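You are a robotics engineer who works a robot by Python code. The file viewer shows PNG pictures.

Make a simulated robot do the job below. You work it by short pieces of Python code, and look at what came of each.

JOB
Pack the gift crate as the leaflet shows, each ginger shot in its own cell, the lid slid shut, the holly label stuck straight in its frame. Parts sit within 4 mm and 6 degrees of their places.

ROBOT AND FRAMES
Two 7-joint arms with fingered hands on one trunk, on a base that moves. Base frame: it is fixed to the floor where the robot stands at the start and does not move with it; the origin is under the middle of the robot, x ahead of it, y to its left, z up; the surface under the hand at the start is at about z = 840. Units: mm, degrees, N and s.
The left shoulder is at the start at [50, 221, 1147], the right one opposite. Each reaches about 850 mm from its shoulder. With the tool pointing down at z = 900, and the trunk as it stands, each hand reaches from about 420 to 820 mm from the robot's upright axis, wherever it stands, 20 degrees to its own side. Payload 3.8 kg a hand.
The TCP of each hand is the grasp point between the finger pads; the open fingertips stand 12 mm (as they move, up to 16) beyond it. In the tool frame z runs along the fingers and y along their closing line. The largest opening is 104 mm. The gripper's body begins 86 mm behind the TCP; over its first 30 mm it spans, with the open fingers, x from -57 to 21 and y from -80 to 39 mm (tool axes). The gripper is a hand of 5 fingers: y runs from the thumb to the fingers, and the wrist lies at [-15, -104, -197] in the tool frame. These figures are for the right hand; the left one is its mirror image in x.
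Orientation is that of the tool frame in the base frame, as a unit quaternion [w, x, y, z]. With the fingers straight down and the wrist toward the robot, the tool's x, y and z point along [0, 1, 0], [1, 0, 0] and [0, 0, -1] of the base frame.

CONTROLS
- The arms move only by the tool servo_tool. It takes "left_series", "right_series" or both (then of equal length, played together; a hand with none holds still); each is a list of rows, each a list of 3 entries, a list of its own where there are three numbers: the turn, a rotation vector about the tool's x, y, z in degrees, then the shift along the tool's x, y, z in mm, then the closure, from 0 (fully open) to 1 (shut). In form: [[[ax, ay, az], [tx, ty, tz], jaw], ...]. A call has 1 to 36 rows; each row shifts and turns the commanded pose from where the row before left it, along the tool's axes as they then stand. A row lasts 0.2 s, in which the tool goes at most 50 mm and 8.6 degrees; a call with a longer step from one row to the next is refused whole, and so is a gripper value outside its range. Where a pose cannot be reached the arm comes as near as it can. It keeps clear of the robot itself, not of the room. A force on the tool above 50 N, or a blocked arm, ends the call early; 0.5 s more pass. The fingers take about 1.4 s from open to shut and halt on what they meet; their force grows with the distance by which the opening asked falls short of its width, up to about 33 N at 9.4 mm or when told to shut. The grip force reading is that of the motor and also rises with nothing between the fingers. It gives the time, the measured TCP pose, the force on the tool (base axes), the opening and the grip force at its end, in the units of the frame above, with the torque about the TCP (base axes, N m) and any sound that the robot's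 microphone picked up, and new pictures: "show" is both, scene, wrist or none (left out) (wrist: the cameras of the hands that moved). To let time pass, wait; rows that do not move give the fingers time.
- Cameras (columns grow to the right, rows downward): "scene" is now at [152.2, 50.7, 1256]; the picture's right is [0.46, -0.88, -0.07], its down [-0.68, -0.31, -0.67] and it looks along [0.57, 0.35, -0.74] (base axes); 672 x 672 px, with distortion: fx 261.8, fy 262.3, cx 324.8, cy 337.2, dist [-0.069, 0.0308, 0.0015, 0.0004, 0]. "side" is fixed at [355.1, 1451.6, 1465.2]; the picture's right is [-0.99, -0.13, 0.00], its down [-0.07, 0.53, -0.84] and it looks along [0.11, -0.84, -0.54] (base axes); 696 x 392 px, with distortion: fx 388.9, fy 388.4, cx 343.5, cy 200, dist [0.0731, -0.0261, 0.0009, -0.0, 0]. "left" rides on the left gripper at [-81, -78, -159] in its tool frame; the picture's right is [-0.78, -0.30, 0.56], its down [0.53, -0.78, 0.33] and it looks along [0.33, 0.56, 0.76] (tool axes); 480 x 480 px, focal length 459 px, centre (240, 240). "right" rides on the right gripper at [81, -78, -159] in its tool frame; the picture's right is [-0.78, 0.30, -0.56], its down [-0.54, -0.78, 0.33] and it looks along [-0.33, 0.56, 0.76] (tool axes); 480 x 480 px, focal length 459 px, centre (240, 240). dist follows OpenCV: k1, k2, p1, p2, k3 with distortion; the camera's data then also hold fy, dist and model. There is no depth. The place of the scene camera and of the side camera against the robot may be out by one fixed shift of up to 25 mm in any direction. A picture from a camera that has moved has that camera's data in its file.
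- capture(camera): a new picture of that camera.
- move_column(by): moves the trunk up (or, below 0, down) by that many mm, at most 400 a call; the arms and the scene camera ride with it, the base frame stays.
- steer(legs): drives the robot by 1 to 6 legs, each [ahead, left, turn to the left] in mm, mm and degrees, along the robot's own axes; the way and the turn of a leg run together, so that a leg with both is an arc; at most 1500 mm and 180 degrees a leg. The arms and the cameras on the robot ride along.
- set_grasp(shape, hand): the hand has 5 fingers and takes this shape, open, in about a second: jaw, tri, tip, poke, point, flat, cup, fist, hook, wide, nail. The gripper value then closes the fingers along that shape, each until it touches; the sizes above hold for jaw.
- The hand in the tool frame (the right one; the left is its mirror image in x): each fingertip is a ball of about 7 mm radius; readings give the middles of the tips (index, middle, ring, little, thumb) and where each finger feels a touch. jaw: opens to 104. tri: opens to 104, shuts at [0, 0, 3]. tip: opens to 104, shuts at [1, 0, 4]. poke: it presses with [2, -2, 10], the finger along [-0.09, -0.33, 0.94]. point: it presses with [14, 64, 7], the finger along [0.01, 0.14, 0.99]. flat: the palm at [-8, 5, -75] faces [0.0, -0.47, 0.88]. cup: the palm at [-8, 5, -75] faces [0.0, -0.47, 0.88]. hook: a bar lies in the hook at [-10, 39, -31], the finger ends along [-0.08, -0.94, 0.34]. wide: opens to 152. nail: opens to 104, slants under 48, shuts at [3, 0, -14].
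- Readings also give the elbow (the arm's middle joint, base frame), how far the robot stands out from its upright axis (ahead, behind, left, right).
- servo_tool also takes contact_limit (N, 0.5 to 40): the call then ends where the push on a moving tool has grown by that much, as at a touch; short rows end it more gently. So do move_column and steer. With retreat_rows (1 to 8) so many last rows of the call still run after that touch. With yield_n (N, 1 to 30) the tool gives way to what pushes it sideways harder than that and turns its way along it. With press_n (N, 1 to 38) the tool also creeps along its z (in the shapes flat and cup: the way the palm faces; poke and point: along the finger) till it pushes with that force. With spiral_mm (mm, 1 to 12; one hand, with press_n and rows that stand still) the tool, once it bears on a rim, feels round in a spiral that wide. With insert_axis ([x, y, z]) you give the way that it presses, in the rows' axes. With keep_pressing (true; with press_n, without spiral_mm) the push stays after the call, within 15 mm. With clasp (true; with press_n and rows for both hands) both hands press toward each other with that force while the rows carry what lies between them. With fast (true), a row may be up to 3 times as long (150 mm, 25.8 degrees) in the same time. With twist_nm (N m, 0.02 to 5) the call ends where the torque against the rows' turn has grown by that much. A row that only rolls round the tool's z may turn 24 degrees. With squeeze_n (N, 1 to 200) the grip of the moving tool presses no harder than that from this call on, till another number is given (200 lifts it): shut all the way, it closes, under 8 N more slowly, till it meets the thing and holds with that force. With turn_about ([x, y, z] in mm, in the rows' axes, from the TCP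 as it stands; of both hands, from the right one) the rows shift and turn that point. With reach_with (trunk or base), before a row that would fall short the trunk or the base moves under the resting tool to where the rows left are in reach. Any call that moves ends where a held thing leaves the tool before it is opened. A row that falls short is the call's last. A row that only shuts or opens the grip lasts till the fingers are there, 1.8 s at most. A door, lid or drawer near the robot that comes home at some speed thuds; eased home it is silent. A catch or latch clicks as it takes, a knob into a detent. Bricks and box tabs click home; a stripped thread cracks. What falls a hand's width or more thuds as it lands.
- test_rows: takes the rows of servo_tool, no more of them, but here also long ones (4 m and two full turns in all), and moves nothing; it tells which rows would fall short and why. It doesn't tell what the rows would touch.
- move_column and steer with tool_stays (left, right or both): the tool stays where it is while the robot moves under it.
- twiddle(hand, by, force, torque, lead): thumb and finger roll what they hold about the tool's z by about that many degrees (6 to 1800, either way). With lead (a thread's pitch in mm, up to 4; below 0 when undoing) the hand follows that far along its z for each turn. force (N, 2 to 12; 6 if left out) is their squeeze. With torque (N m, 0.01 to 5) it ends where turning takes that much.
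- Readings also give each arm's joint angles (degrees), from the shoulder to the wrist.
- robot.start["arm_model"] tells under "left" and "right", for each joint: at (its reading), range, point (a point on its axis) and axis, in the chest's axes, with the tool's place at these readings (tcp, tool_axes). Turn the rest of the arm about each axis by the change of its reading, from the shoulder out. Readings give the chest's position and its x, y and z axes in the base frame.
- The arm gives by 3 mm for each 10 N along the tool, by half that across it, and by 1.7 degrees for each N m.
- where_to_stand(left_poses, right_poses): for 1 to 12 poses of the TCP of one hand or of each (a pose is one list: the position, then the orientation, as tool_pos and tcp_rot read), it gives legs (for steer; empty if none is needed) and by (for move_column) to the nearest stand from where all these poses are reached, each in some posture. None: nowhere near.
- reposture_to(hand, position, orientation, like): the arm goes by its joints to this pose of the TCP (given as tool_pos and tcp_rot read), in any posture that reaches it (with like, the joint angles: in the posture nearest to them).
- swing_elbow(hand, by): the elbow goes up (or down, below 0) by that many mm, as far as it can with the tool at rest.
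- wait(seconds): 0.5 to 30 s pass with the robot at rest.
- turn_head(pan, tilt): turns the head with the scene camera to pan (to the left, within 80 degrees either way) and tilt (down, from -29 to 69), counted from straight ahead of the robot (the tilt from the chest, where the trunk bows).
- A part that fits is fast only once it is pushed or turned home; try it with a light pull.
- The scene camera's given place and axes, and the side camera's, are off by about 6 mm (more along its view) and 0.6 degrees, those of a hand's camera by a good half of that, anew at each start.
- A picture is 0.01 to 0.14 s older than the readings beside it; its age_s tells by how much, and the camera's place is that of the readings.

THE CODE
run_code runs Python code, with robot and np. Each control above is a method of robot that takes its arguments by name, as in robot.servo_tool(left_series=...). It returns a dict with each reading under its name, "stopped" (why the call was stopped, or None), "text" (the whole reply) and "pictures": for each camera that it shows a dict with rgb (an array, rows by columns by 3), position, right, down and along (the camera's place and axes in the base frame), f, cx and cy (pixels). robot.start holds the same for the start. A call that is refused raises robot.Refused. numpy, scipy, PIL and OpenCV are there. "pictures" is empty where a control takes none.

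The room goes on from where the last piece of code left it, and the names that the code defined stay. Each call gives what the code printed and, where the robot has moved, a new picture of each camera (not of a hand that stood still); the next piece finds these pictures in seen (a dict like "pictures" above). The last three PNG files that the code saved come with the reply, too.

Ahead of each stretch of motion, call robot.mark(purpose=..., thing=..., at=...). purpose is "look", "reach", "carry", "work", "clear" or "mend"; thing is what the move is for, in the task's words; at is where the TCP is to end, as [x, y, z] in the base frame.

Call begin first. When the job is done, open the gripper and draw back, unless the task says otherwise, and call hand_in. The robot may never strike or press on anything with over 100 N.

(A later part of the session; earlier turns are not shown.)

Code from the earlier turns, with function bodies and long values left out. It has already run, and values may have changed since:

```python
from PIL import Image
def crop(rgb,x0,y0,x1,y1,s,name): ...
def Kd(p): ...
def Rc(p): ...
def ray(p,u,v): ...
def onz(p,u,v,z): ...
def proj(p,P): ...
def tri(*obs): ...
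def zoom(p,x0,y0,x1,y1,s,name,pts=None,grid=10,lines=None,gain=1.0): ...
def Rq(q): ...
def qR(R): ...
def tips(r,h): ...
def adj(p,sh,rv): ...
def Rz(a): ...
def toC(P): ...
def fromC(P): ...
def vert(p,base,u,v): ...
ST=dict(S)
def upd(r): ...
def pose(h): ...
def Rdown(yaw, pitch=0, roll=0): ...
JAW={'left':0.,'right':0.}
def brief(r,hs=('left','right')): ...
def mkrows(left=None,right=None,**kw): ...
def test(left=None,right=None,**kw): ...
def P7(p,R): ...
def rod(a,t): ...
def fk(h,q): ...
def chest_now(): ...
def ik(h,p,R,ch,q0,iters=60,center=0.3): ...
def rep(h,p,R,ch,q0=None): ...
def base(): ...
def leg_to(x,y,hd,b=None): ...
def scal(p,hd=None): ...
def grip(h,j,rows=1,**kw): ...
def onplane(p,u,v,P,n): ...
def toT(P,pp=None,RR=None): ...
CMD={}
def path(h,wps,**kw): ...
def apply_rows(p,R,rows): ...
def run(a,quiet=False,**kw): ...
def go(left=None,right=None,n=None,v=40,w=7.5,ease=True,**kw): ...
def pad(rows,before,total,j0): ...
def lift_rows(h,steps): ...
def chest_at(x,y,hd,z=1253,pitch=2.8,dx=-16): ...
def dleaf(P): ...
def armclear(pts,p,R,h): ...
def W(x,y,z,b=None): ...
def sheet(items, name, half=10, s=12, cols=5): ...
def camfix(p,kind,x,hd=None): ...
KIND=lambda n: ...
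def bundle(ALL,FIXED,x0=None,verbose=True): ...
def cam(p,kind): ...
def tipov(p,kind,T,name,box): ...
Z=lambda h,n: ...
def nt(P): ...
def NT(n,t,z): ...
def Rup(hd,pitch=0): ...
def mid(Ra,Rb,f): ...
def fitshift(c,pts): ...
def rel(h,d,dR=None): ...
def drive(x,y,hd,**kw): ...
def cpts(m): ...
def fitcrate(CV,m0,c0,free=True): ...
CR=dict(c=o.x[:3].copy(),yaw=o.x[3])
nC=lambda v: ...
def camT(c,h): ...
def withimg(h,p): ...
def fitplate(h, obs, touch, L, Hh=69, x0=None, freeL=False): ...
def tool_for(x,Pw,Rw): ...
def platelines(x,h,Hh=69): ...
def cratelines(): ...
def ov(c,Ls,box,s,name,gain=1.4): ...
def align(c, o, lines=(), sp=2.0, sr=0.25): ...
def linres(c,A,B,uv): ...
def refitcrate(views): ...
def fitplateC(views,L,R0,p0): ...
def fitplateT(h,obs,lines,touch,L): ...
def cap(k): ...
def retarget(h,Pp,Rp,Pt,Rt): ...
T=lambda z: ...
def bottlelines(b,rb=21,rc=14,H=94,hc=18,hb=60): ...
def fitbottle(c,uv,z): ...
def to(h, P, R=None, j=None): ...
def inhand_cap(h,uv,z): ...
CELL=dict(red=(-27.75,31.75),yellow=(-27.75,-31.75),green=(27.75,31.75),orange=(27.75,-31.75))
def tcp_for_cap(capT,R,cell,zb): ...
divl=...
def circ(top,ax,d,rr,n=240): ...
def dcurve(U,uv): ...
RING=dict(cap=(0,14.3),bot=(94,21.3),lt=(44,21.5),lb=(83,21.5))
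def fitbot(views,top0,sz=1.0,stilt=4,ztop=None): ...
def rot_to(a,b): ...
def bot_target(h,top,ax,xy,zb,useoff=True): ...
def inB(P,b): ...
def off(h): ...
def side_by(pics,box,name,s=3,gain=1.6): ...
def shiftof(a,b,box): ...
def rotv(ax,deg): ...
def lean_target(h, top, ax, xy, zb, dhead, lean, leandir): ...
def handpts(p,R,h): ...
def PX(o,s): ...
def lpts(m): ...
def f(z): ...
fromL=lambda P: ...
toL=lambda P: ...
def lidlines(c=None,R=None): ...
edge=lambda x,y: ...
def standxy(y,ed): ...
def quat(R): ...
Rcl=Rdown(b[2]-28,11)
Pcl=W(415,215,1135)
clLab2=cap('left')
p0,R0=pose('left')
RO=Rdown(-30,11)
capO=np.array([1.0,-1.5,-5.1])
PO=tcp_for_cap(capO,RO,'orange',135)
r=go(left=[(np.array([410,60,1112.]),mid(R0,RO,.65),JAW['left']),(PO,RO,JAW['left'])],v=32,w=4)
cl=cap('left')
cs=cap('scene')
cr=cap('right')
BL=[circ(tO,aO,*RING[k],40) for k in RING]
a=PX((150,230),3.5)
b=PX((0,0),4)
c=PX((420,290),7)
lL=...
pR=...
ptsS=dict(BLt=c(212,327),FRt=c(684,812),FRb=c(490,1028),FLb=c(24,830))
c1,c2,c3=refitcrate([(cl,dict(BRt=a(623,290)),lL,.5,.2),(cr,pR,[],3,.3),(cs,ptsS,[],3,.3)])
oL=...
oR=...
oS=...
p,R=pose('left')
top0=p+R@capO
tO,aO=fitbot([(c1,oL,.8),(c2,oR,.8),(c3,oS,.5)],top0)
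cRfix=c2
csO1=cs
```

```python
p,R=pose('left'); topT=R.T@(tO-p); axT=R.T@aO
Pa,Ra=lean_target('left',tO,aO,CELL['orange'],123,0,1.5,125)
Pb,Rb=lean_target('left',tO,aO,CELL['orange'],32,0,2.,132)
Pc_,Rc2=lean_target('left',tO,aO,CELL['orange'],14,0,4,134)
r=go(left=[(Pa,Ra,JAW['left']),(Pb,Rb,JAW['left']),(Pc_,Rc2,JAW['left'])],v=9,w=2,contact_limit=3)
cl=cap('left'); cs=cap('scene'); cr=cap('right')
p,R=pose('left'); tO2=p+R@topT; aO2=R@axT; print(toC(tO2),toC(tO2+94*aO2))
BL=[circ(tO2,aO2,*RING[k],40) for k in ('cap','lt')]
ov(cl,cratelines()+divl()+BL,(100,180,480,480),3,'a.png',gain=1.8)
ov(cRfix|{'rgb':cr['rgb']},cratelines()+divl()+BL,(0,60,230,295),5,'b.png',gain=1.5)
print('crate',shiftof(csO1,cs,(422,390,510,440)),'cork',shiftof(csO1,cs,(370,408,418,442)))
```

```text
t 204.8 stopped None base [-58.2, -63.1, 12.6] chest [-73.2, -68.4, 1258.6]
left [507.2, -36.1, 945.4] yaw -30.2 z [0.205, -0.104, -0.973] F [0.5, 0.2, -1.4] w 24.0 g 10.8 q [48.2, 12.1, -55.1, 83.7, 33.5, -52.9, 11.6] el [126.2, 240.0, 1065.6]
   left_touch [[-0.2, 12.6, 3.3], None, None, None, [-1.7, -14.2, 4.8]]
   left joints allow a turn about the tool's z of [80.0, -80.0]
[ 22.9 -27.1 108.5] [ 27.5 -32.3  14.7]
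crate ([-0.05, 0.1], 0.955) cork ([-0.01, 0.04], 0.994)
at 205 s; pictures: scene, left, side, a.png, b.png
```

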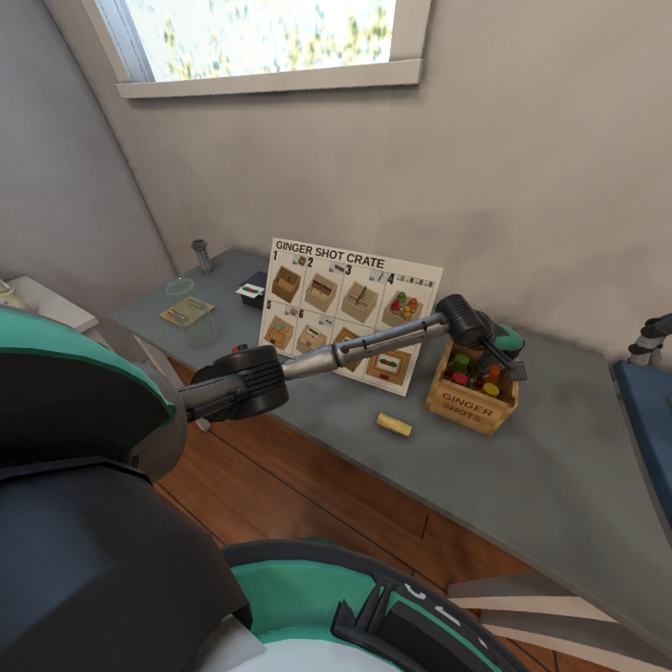

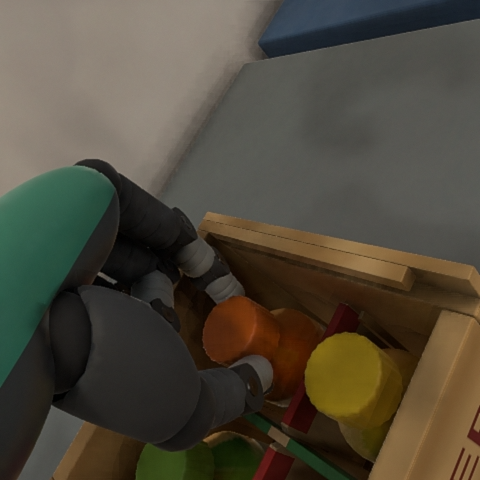

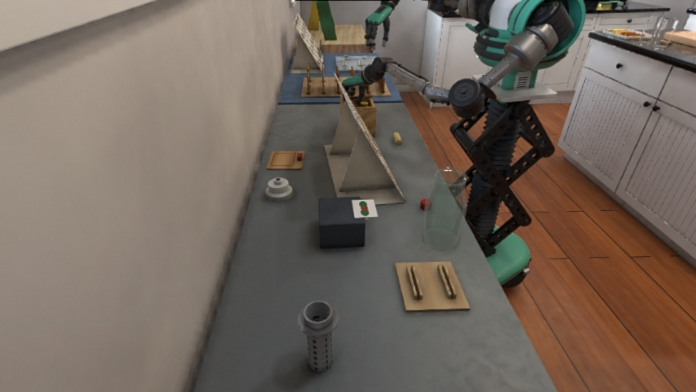

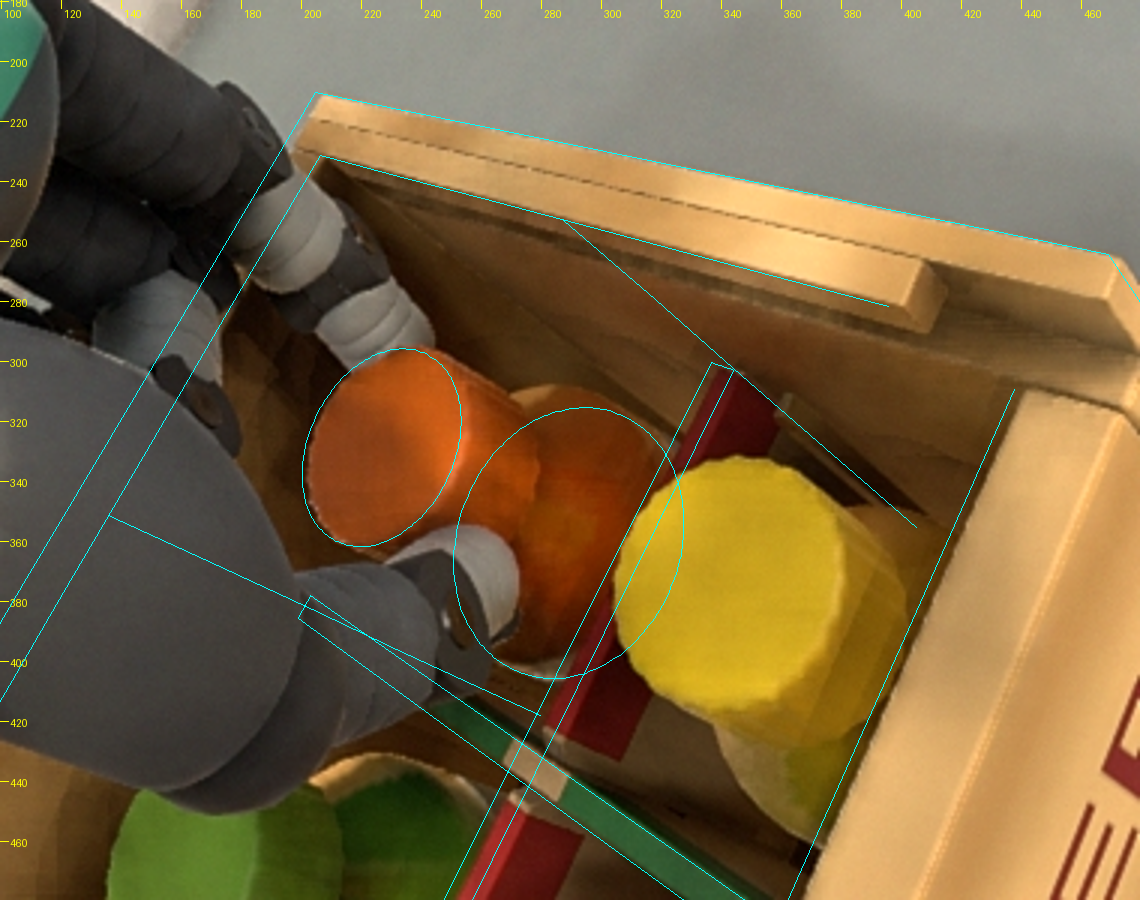

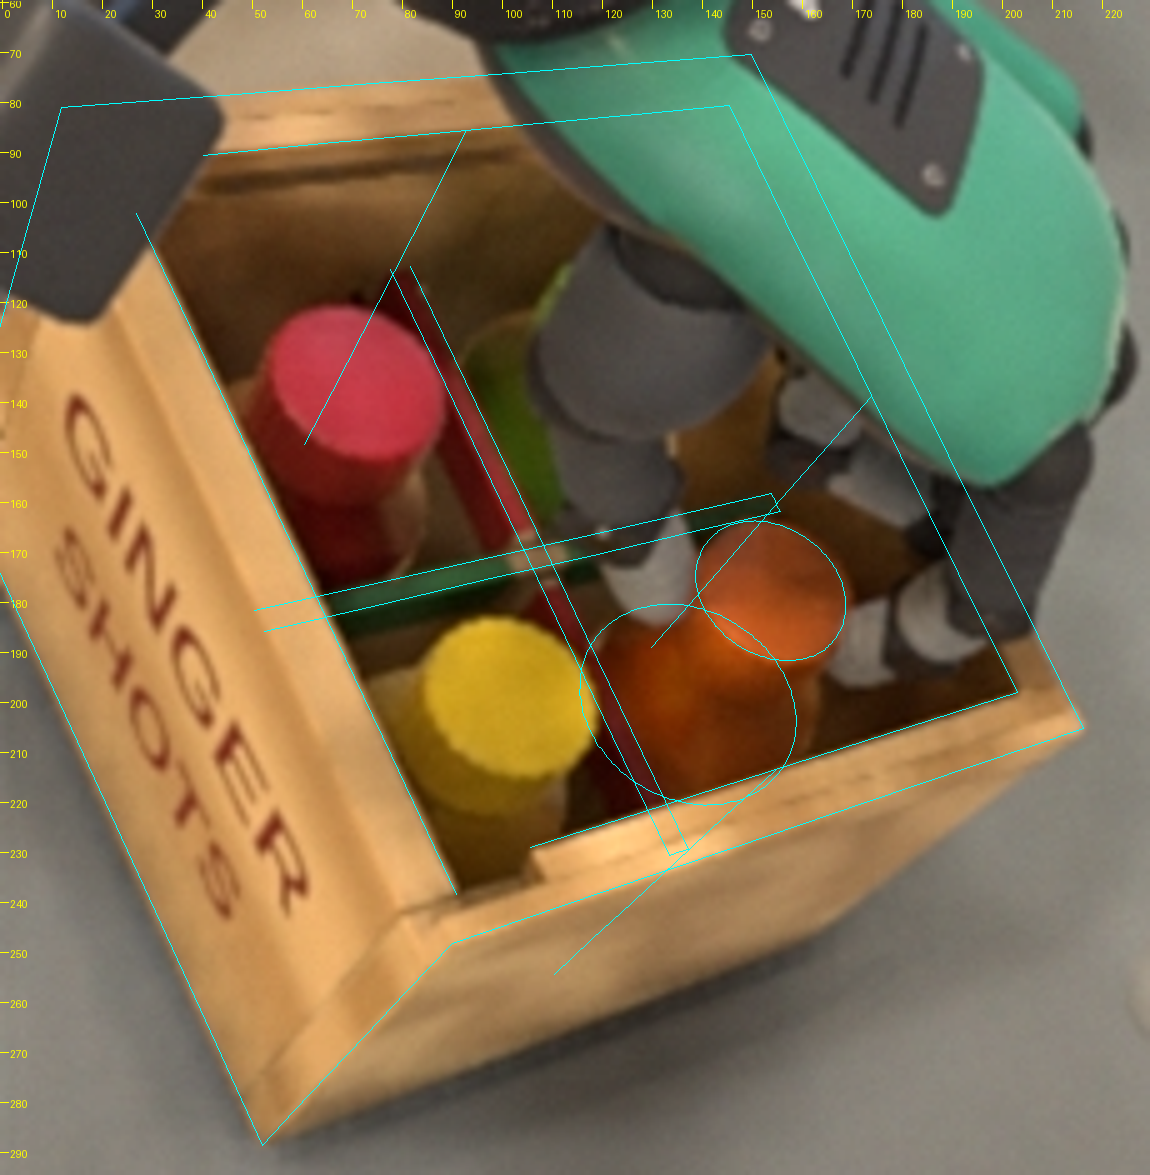

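```python
r=go(left=[rel('left',[0,0.3,-4.6])+(JAW['left'],)],v=1.6,ease=False,contact_limit=3)
out=Rz(CR['yaw']-46)@np.array([1,0,0.])
p,R=CMD.get('left',pose('left'))
robot.mark(purpose='clear',thing='orange ginger shot',at=(p+[0,0,40]).tolist())
grip('left',0.695)
r=go(left=[(p+out*1.5+[0,0,5],R,.695),(p+out*3.5+[0,0,11],R,.695),(p+out*4+[0,0,18],R,.695)],v=3.5,ease=False,quiet=True)
RR=Rdown(-43,-8); TR=fromC([-29,28,102.5]); capR=np.array([1.0,0,-4.])
PR=TR-RR@capR
robot.mark(purpose='mend',thing='red ginger shot',at=PR.tolist())
r=go(left=[(p+[0,0,36],R,.68),((p+PR)/2+[0,0,44],mid(R,RR,.55),.67),(PR+[0,0,32],RR,.66)],v=16,w=4)
cl=cap('left'); cs=cap('scene'); cr=cap('right')
ideal=[circ(fromC([*CELL[k],102.2]),np.array([0,0,-1.]),0,14,40) for k in CELL]
ov(cl,cratelines()+ideal,(100,130,480,480),3,'a.png',gain=1.8)
ov(cRfix|{'rgb':cr['rgb']},cratelines()+ideal,(0,60,230,295),5,'b.png',gain=1.5)
print('crate',shiftof(csO1,cs,(422,390,510,440)),'cork',shiftof(csO1,cs,(370,408,418,442))); print(toC(tips(ST,'left')))
```

```text
t 205.7 stopped None base [-58.2, -63.1, 12.6] chest [-73.2, -68.5, 1258.6]
left [507.0, -36.2, 940.9] yaw -30.2 z [0.202, -0.104, -0.974] F [-0.5, -0.4, -1.2] w 24.0 g 10.8 q [48.0, 11.9, -55.3, 83.0, 33.4, -52.2, 11.3] el [124.1, 238.6, 1067.0]
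   left_touch [[-1.2, 13.0, 2.4], None, None, None, [-1.1, -14.6, 4.3]]
   left joints allow a turn about the tool's z of [80.0, -80.0]
t 207.1 stopped None base [-58.2, -63.1, 12.6] chest [-73.3, -68.5, 1258.6]
left [507.9, -36.5, 941.6] yaw -30.2 z [0.205, -0.104, -0.973] F [-0.1, 0.1, 1.0] w 29.1 g 0.1 q [48.0, 11.9, -55.2, 83.0, 33.4, -52.3, 11.4] el [124.1, 238.6, 1067.0]
   left_mean force [0.23, -0.2, -0.42]
   right_mean force [0.14, 0.17, -0.06]
   left joints allow a turn about the tool's z of [80.0, -80.0]
[[-1.4, 22.4, 5.4], [6.8, -2.8, -58.6], [24.6, -4.1, -66.7], [37.9, -4.4, -71.5], [0.3, -23.0, 3.5]]
t 210.7 stopped None base [-58.2, -63.1, 12.6] chest [-73.5, -68.5, 1258.6]
left [444.7, 7.4, 971.8] yaw -43.0 z [-0.1, 0.089, -0.991] F [-0.2, 0.8, -0.1] w 36.7 g 0.0 q [56.8, 15.3, -54.9, 85.8, 53.2, -78.2, -2.0] el [143.2, 261.9, 1102.5]
   left joints allow a turn about the tool's z of [70.0, -90.0]
crate ([-0.01, 0.03], 0.987) cork ([0.03, 0.03], 0.982)
[[-15.6   5.7 123.3]
 [-20.9  29.4 177.5]
 [ -9.2  40.6 185.2]
 [  0.5  47.4 193.8]
 [-45.3  46.1 130.8]]
at 211 s; pictures: scene, left, side, a.png, b.png
```

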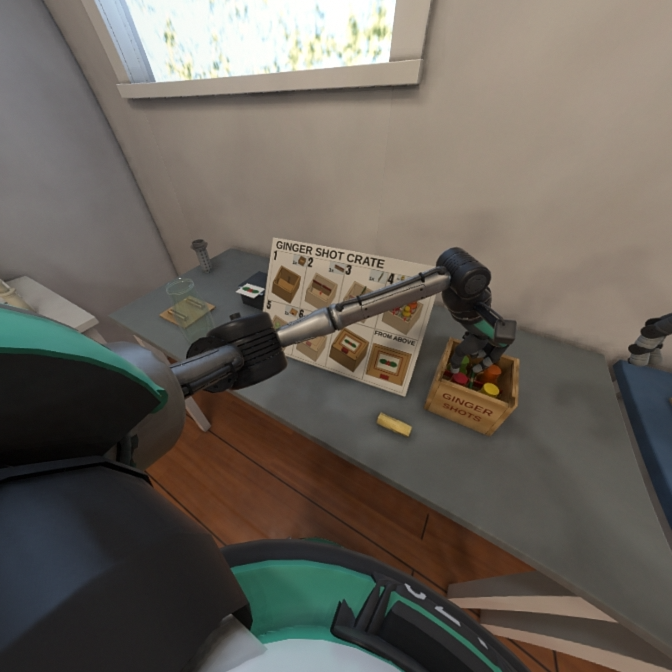

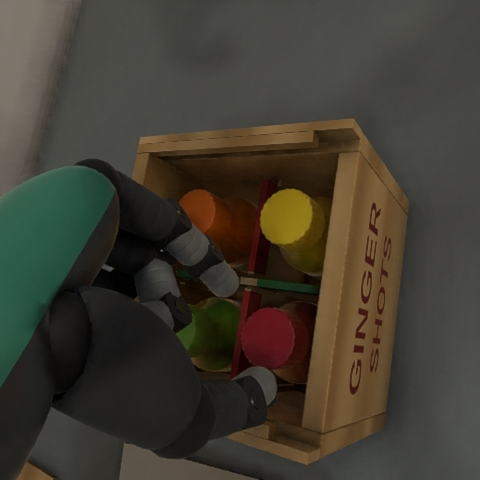

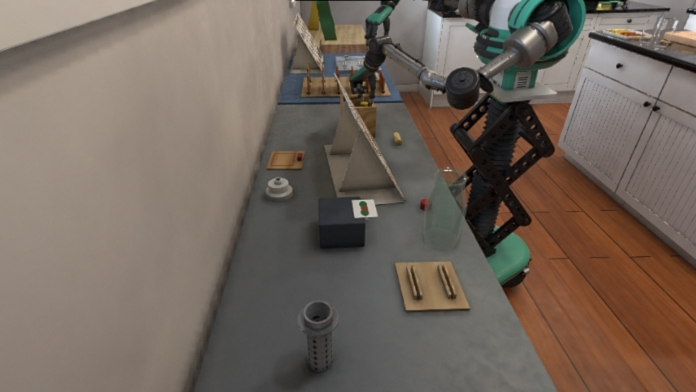

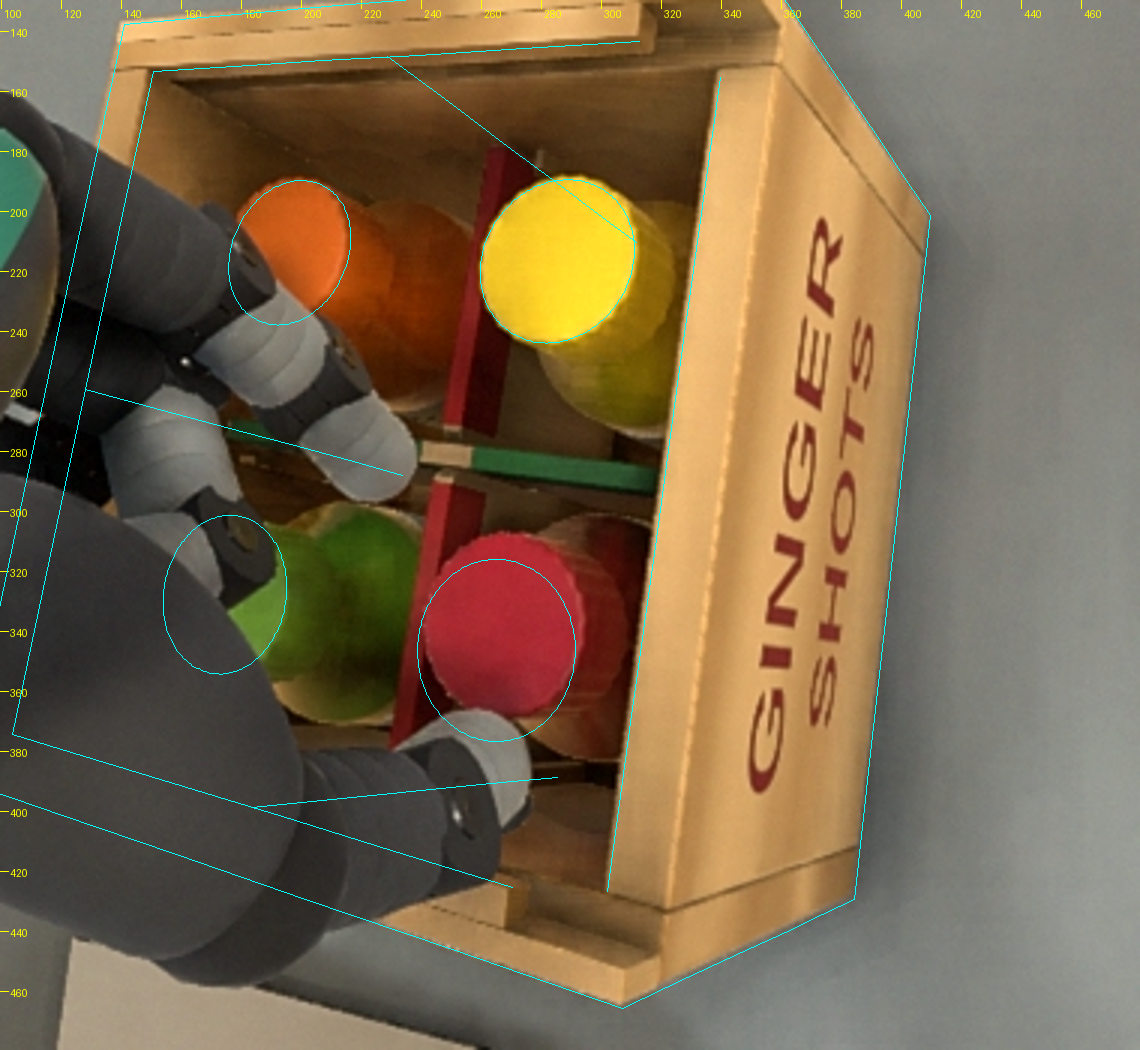

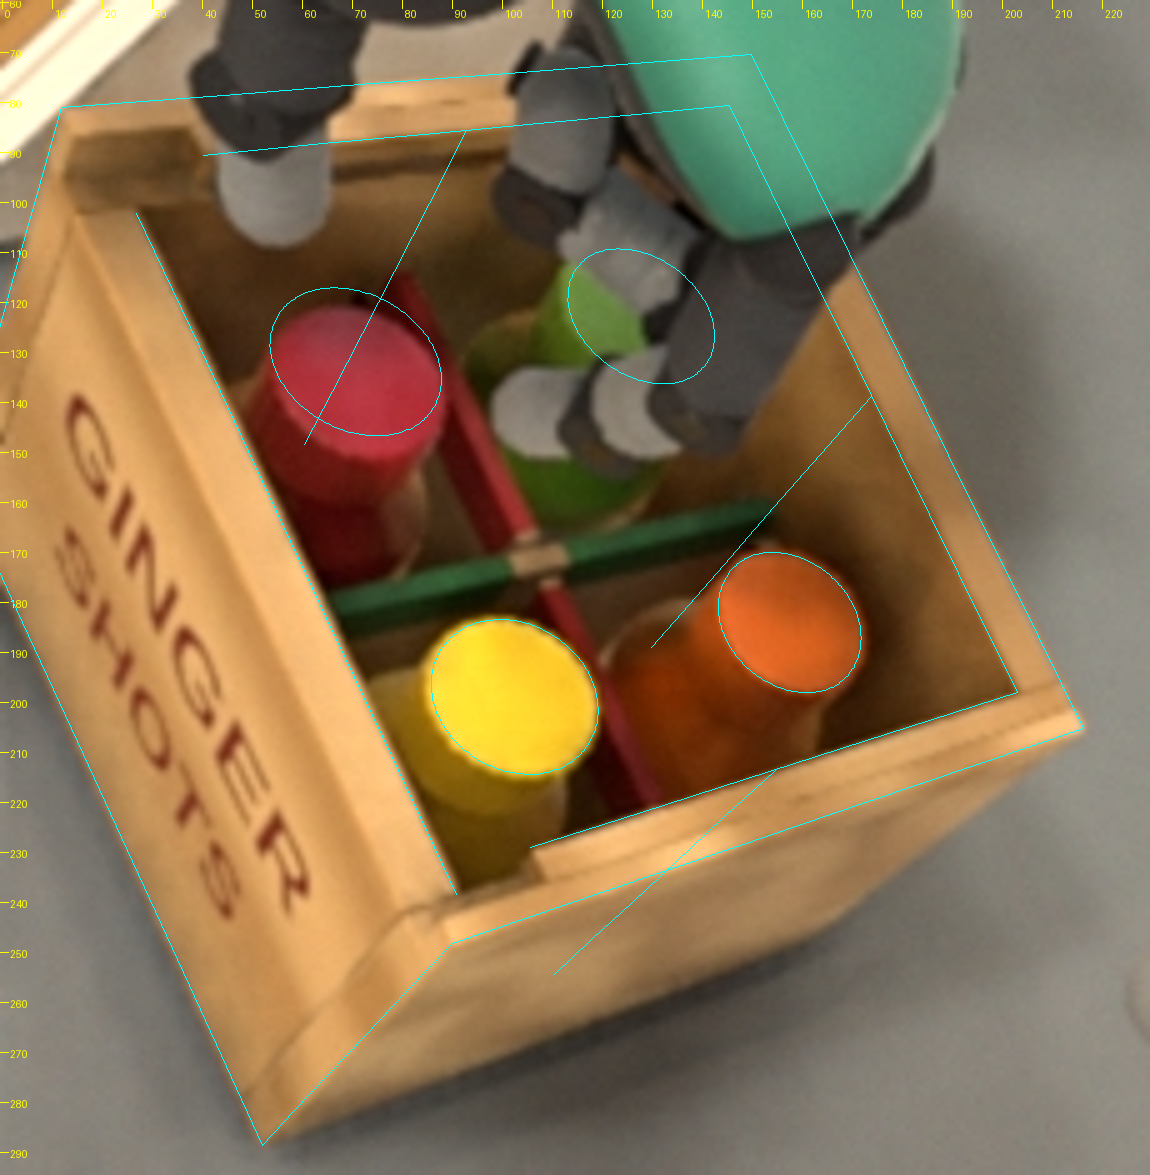

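```python
a=PX((100,130),3)
oR_=dict(cap=[a(425,625),a(445,565),a(505,532),a(565,560),a(585,625),a(555,695),a(450,690)])
TR,aR=fitbot([(cl,oR_,.8)],fromC([-29,28,102.2]),sz=.3,stilt=.01)
p,R=pose('left'); pc,Rc_=CMD['left']
RR=Rdown(-46.5,-11); capR=np.array([1.0,0.3,-3.6]); PR=TR-RR@capR+(pc-p)*[.5,.5,0]
r=go(left=[(PR+[0,0,22],RR,.68),(PR,RR,.68)],v=6,w=2,contact_limit=2.5)
cl=cap('left'); cs=cap('scene'); cr=cap('right')
ov(cl,cratelines()+ideal+[circ(TR,aR,0,14,40)],(100,200,380,480),4,'a.png',gain=1.8)
ov(cRfix|{'rgb':cr['rgb']},cratelines()+ideal,(0,60,160,220),6,'b.png',gain=1.5)
p,R=pose('left'); print('crate',shiftof(csO1,cs,(422,390,510,440)),'cork',shiftof(csO1,cs,(370,408,418,442))); print(toC(tips(ST,'left')),R.T@(TR-p))
```

```text
top [-28.6  27.3 102.2] bottom [-28.6  27.3   8.2] tilt [0. 0.] res [0.6 0.2 0.2 0.6 0.1 0.5 0.4 0.1 0.  0. ]
t 212.5 stopped None base [-58.2, -63.1, 12.6] chest [-73.4, -68.5, 1258.6]
left [443.4, 8.6, 941.2] yaw -46.6 z [-0.127, 0.14, -0.982] F [-0.4, -0.7, -0.8] w 35.5 g 0.1 q [56.3, 13.8, -56.8, 80.9, 53.8, -77.3, -7.5] el [141.6, 254.7, 1096.1]
   left joints allow a turn about the tool's z of [60.0, -110.0]
crate ([-0.01, 0.06], 0.984) cork ([0.07, 0.07], 0.984)
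[[-17.7   7.4  91.9]
 [-20.6  27.9 146.8]
 [ -8.   37.9 154.7]
 [  2.3  43.2 162.7]
 [-42.9  47.1 101.7]] [ 1.8  0.2 -2.2]
at 212 s; pictures: scene, left, side, a.png, b.png
```

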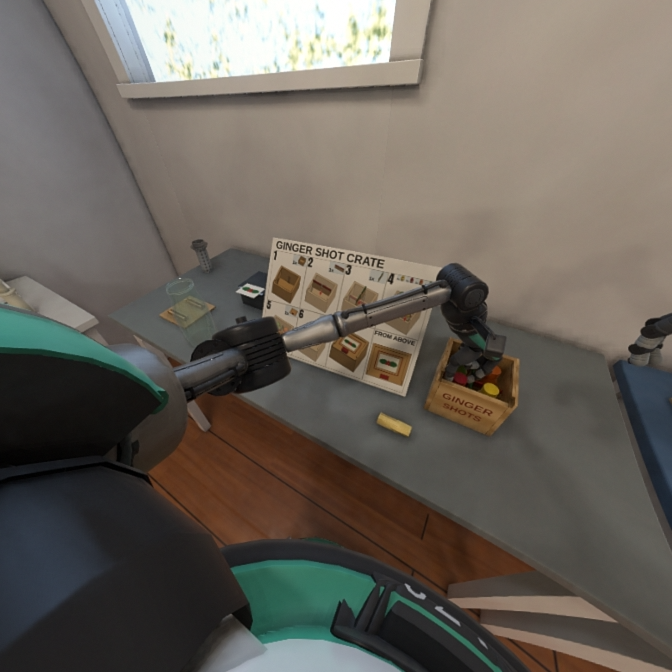

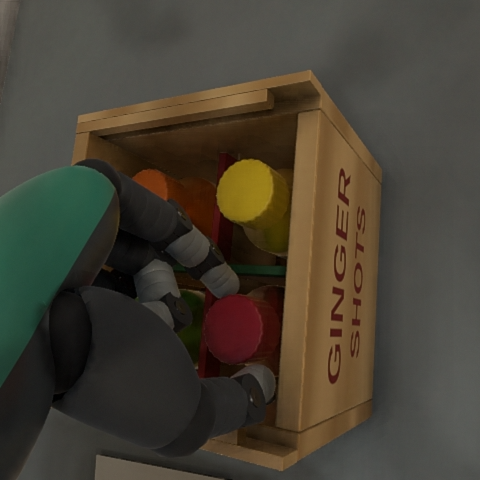

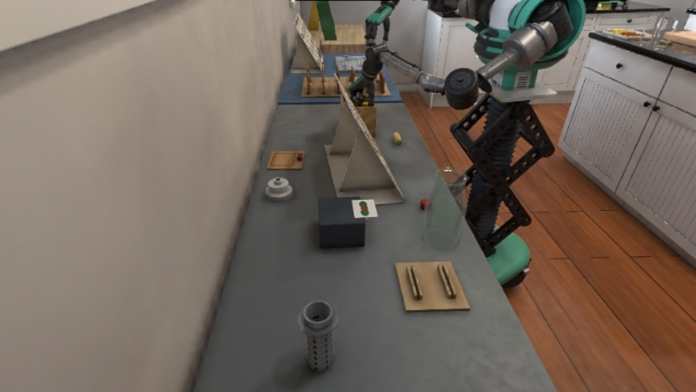

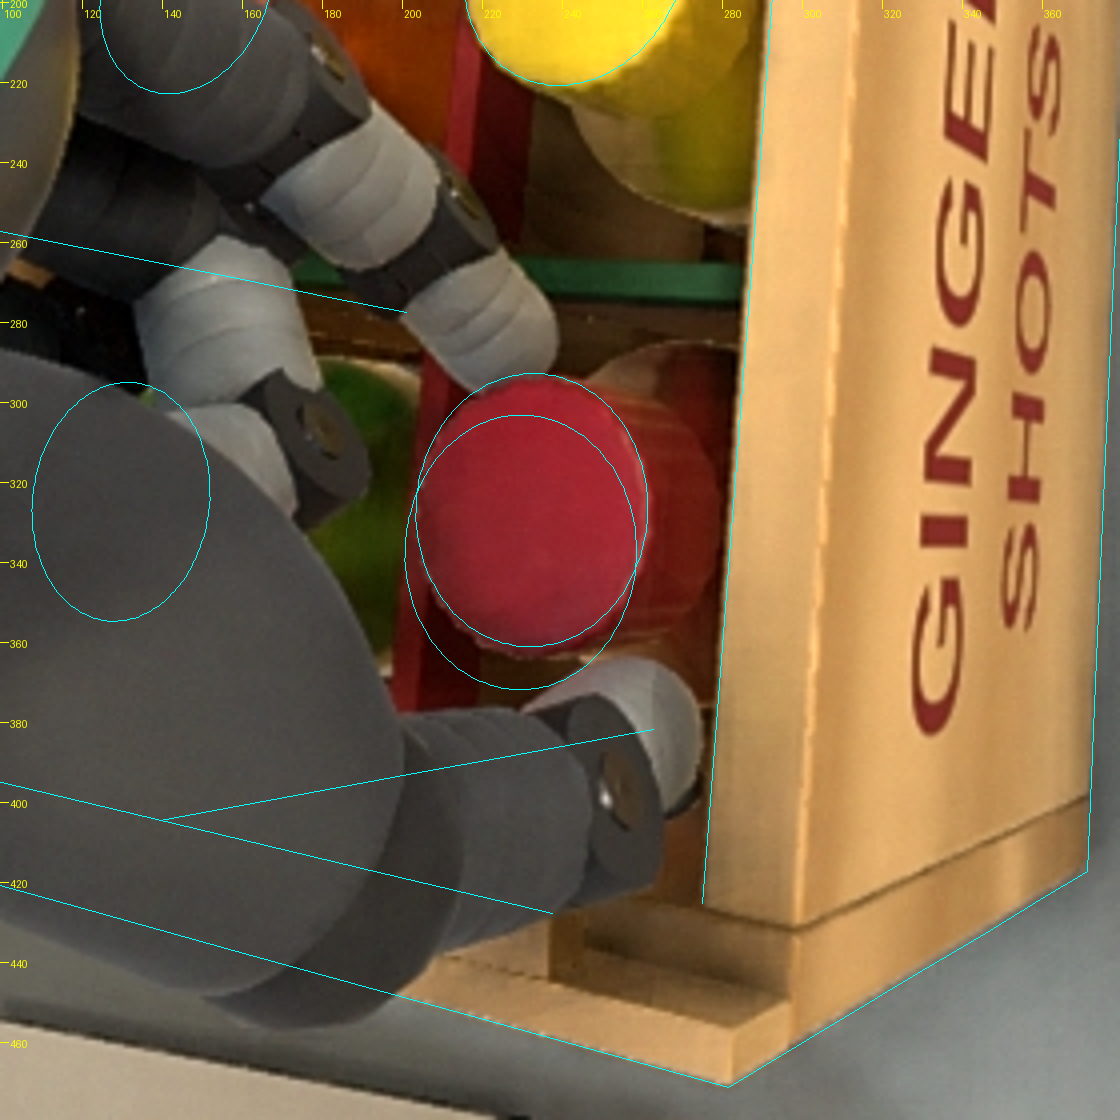

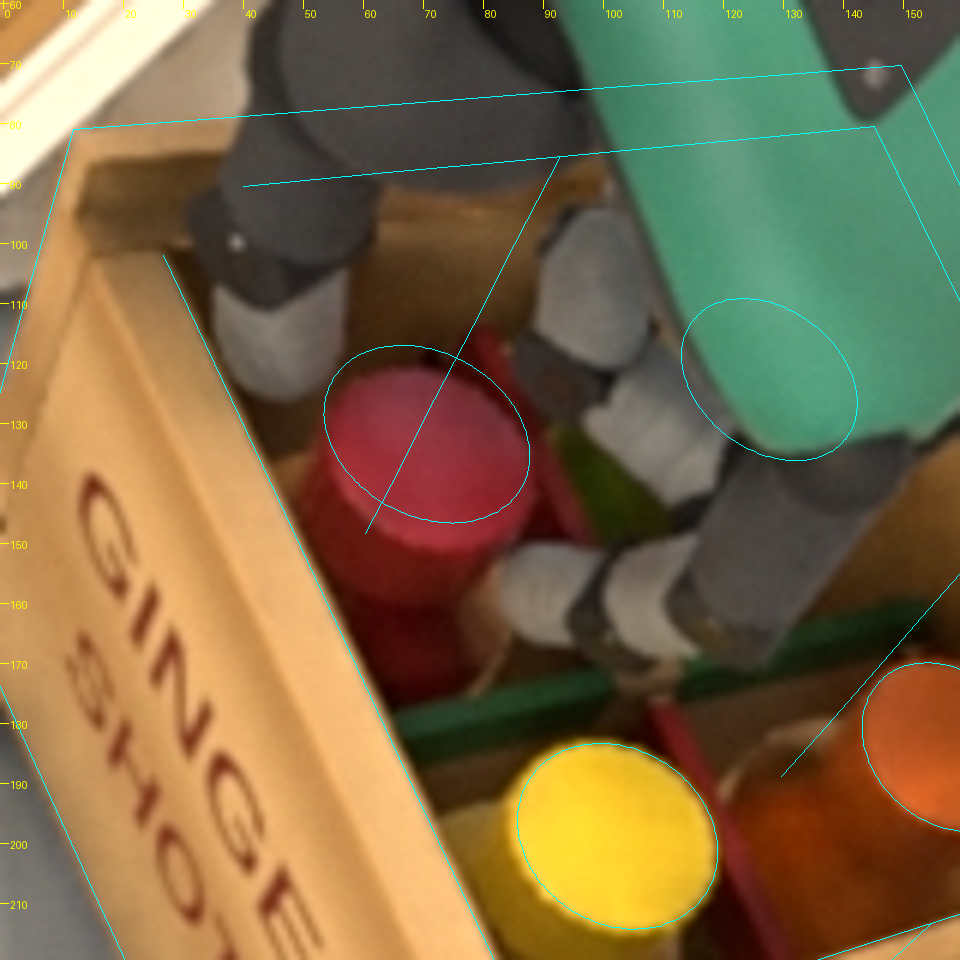

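```python
dd=Rz(CR['yaw'])@np.array([0.6,0.2,-3.3])
r=go(left=[rel('left',dd)+(.68,)],v=2,ease=False)
grip('left',1.0,squeeze_n=11)
p,R=pose('left'); print(toC(tips(ST,'left'))[[0,4]])
cl=cap('left'); cr=cap('right')
ov(cl,cratelines()+ideal+[circ(TR,aR,0,14,40)],(150,230,330,450),4,'a.png',gain=1.8)
ov(cRfix|{'rgb':cr['rgb']},ideal+[circ(TR,aR,0,14,40)],(20,90,130,200),7,'b.png',gain=1.5)
```

```text
t 213.1 stopped None base [-58.2, -63.2, 12.6] chest [-73.3, -68.6, 1258.6]
left [444.4, 9.0, 938.9] yaw -46.6 z [-0.127, 0.14, -0.982] F [0.0, 0.2, -0.1] w 35.5 g 0.0 q [56.1, 13.7, -56.9, 80.5, 53.7, -76.9, -7.7] el [140.8, 255.1, 1095.7]
   left joints allow a turn about the tool's z of [60.0, -110.0]
t 214.0 stopped None base [-58.2, -63.1, 12.6] chest [-73.3, -68.6, 1258.6]
left [444.5, 9.0, 938.9] yaw -46.6 z [-0.127, 0.14, -0.982] F [0.1, 0.2, -0.6] w 27.0 g 11.3 q [56.1, 13.7, -56.9, 80.5, 53.7, -76.9, -7.7] el [140.8, 255.1, 1095.7]
   left_mean force [0.21, -0.18, 0.16]
   left_touch [[-1.2, 14.6, 4.7], None, None, None, [-0.1, -15.1, 2.0]]
   right_mean force [-0.03, 0.04, -0.07]
   left joints allow a turn about the tool's z of [60.0, -110.0]
[[-0.9, 19.1, 4.2], [8.5, -3.8, -49.1], [25.4, -6.3, -57.0], [34.5, -8.2, -62.8], [0.5, -20.4, 2.7]]
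[[-20.3  11.5  90.1]
 [-40.   44.6  99. ]]
at 214 s; pictures: scene, left, side, a.png, b.png
```

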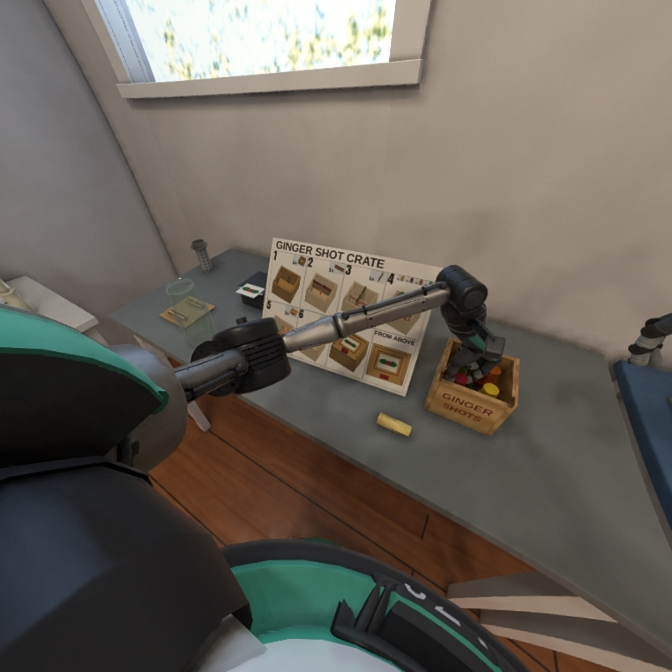

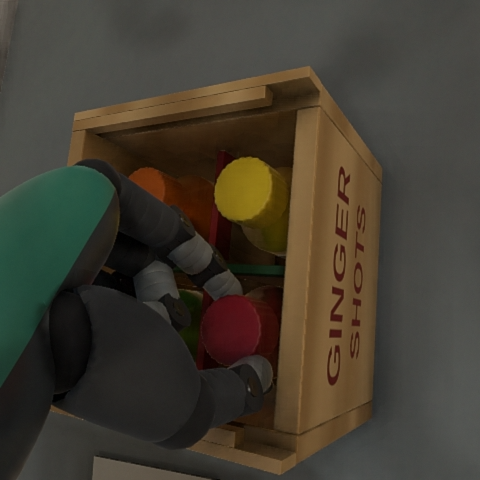

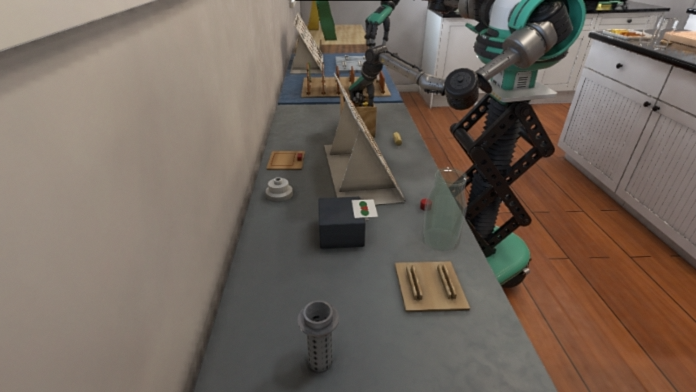

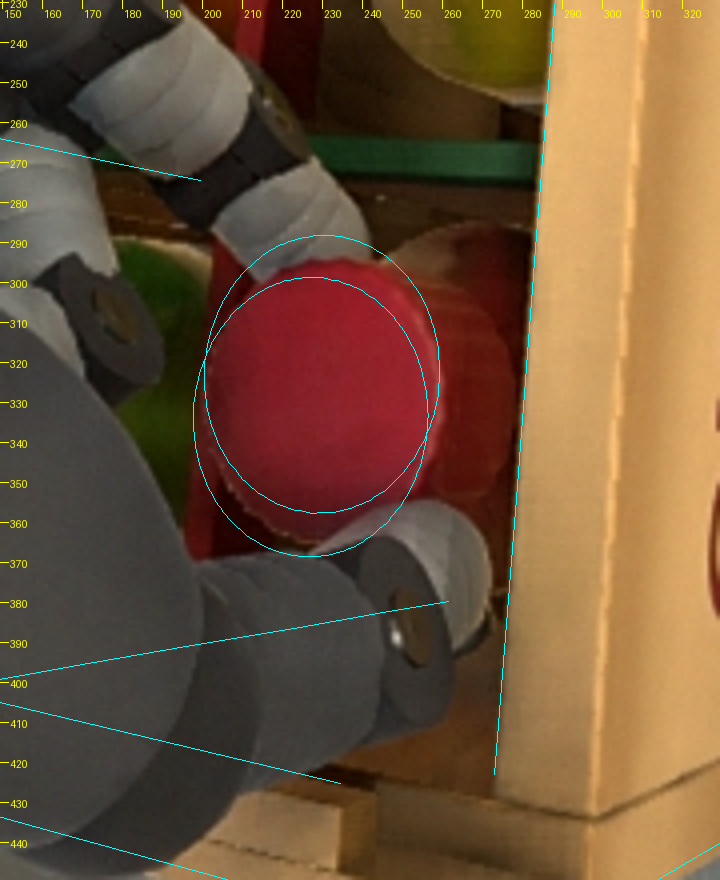

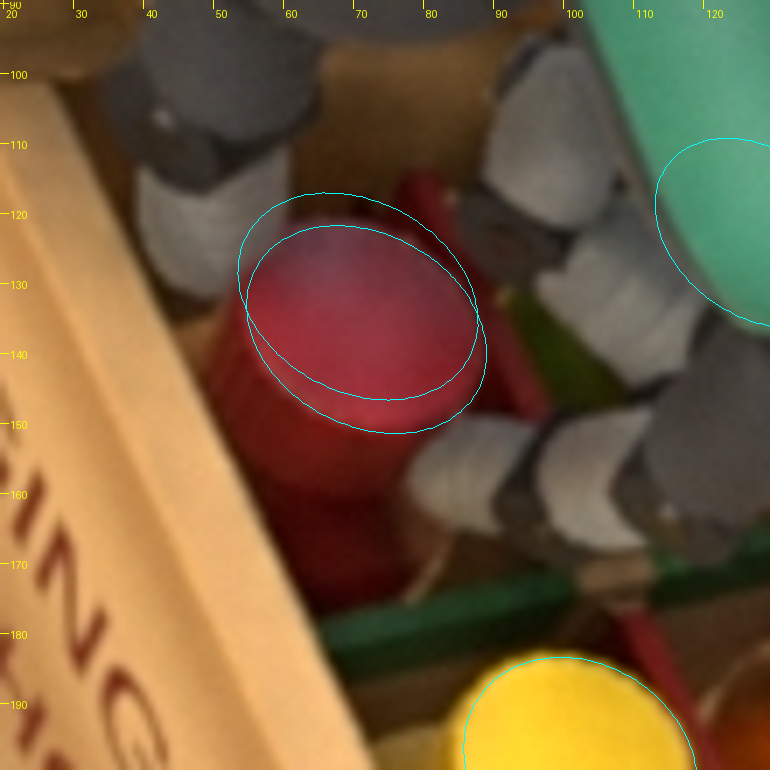

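```python
TR2=fromC([-28.8,28.0,102.2]); aR2=Rz(CR['yaw'])@np.array([0,-0.007,-1.])
Pa,Ra=lean_target('left',TR2,aR2,(-28.6,27.6),11.2,0,0,-90)
Pb,Rb=lean_target('left',TR2,aR2,(-27.6,31.9),11.2,0,2.0,-85)
Pd,Rd=lean_target('left',TR2,aR2,(-27.6,31.9),8.6,0,2.0,-85)
J=JAW['left']
r=go(left=[(Pa,Ra,J),(Pb,Rb,J),(Pd,Rd,J)],v=1.5,w=.8,ease=False)
print(toC(tips(ST,'left'))[[0,4]])
p,R=CMD.get('left',pose('left')); out=Rz(CR['yaw']+100)@np.array([1,0,0.])
robot.mark(purpose='clear',thing='red ginger shot',at=(p+[0,0,40]).tolist())
grip('left',0.695)
r=go(left=[(p+out*.7+[0,0,6],R,.695),(p+out*1.5+[0,0,14],R,.695)],v=3.5,ease=False,quiet=True)
r=go(left=[(p+[0,0,45],R,.68)],v=14)
cl=cap('left'); cs=cap('scene'); cr=cap('right')
ov(cl,cratelines()+ideal,(100,130,480,480),3,'a.png',gain=1.8)
ov(cRfix|{'rgb':cr['rgb']},cratelines()+ideal,(0,60,230,295),5,'b.png',gain=1.5)
print('crate',shiftof(csO1,cs,(422,390,510,440)),'cork',shiftof(csO1,cs,(370,408,418,442)))
```

```text
t 216.6 stopped None base [-58.2, -63.1, 12.6] chest [-73.7, -68.5, 1258.6]
left [445.8, 10.5, 939.4] yaw -46.2 z [-0.144, 0.178, -0.973] F [-0.6, -0.6, 3.5] w 25.6 g 11.0 q [57.4, 12.4, -57.9, 78.7, 52.9, -78.5, -7.4] el [150.3, 245.5, 1106.2]
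   left_touch [[-0.2, 15.5, 4.5], None, None, None, [-0.1, -14.8, 2.1]]
   left joints allow a turn about the tool's z of [60.0, -100.0]
[[-18.8  13.1  89.8]
 [-38.4  45.8 100.3]]
t 218.1 stopped None base [-58.2, -63.1, 12.6] chest [-73.4, -68.5, 1258.6]
left [447.0, 12.0, 938.3] yaw -46.2 z [-0.145, 0.18, -0.973] F [-0.6, 0.2, 0.0] w 31.7 g 0.1 q [57.4, 12.3, -57.9, 78.6, 52.9, -78.6, -7.5] el [150.3, 245.5, 1106.2]
   left_mean force [-0.07, 0.17, 1.1]
   right_mean force [0.19, -0.16, 0.07]
   left joints allow a turn about the tool's z of [60.0, -100.0]
[[-1.2, 22.2, 3.2], [9.2, -3.4, -59.3], [24.8, -4.4, -65.5], [37.3, -5.0, -71.0], [0.4, -23.1, 3.5]]
t 220.7 stopped None base [-58.2, -63.1, 12.6] chest [-73.4, -68.4, 1258.6]
left [448.4, 13.5, 984.3] yaw -46.2 z [-0.145, 0.18, -0.973] F [0.3, -0.9, 0.2] w 33.2 g 0.0 q [60.9, 12.3, -55.7, 80.7, 54.9, -83.6, -6.2] el [156.9, 250.6, 1116.8]
   left joints allow a turn about the tool's z of [60.0, -90.0]
crate ([0.0, 0.01], 0.987) cork ([0.07, 0.09], 0.985)
at 221 s; pictures: scene, left, side, a.png, b.png
```

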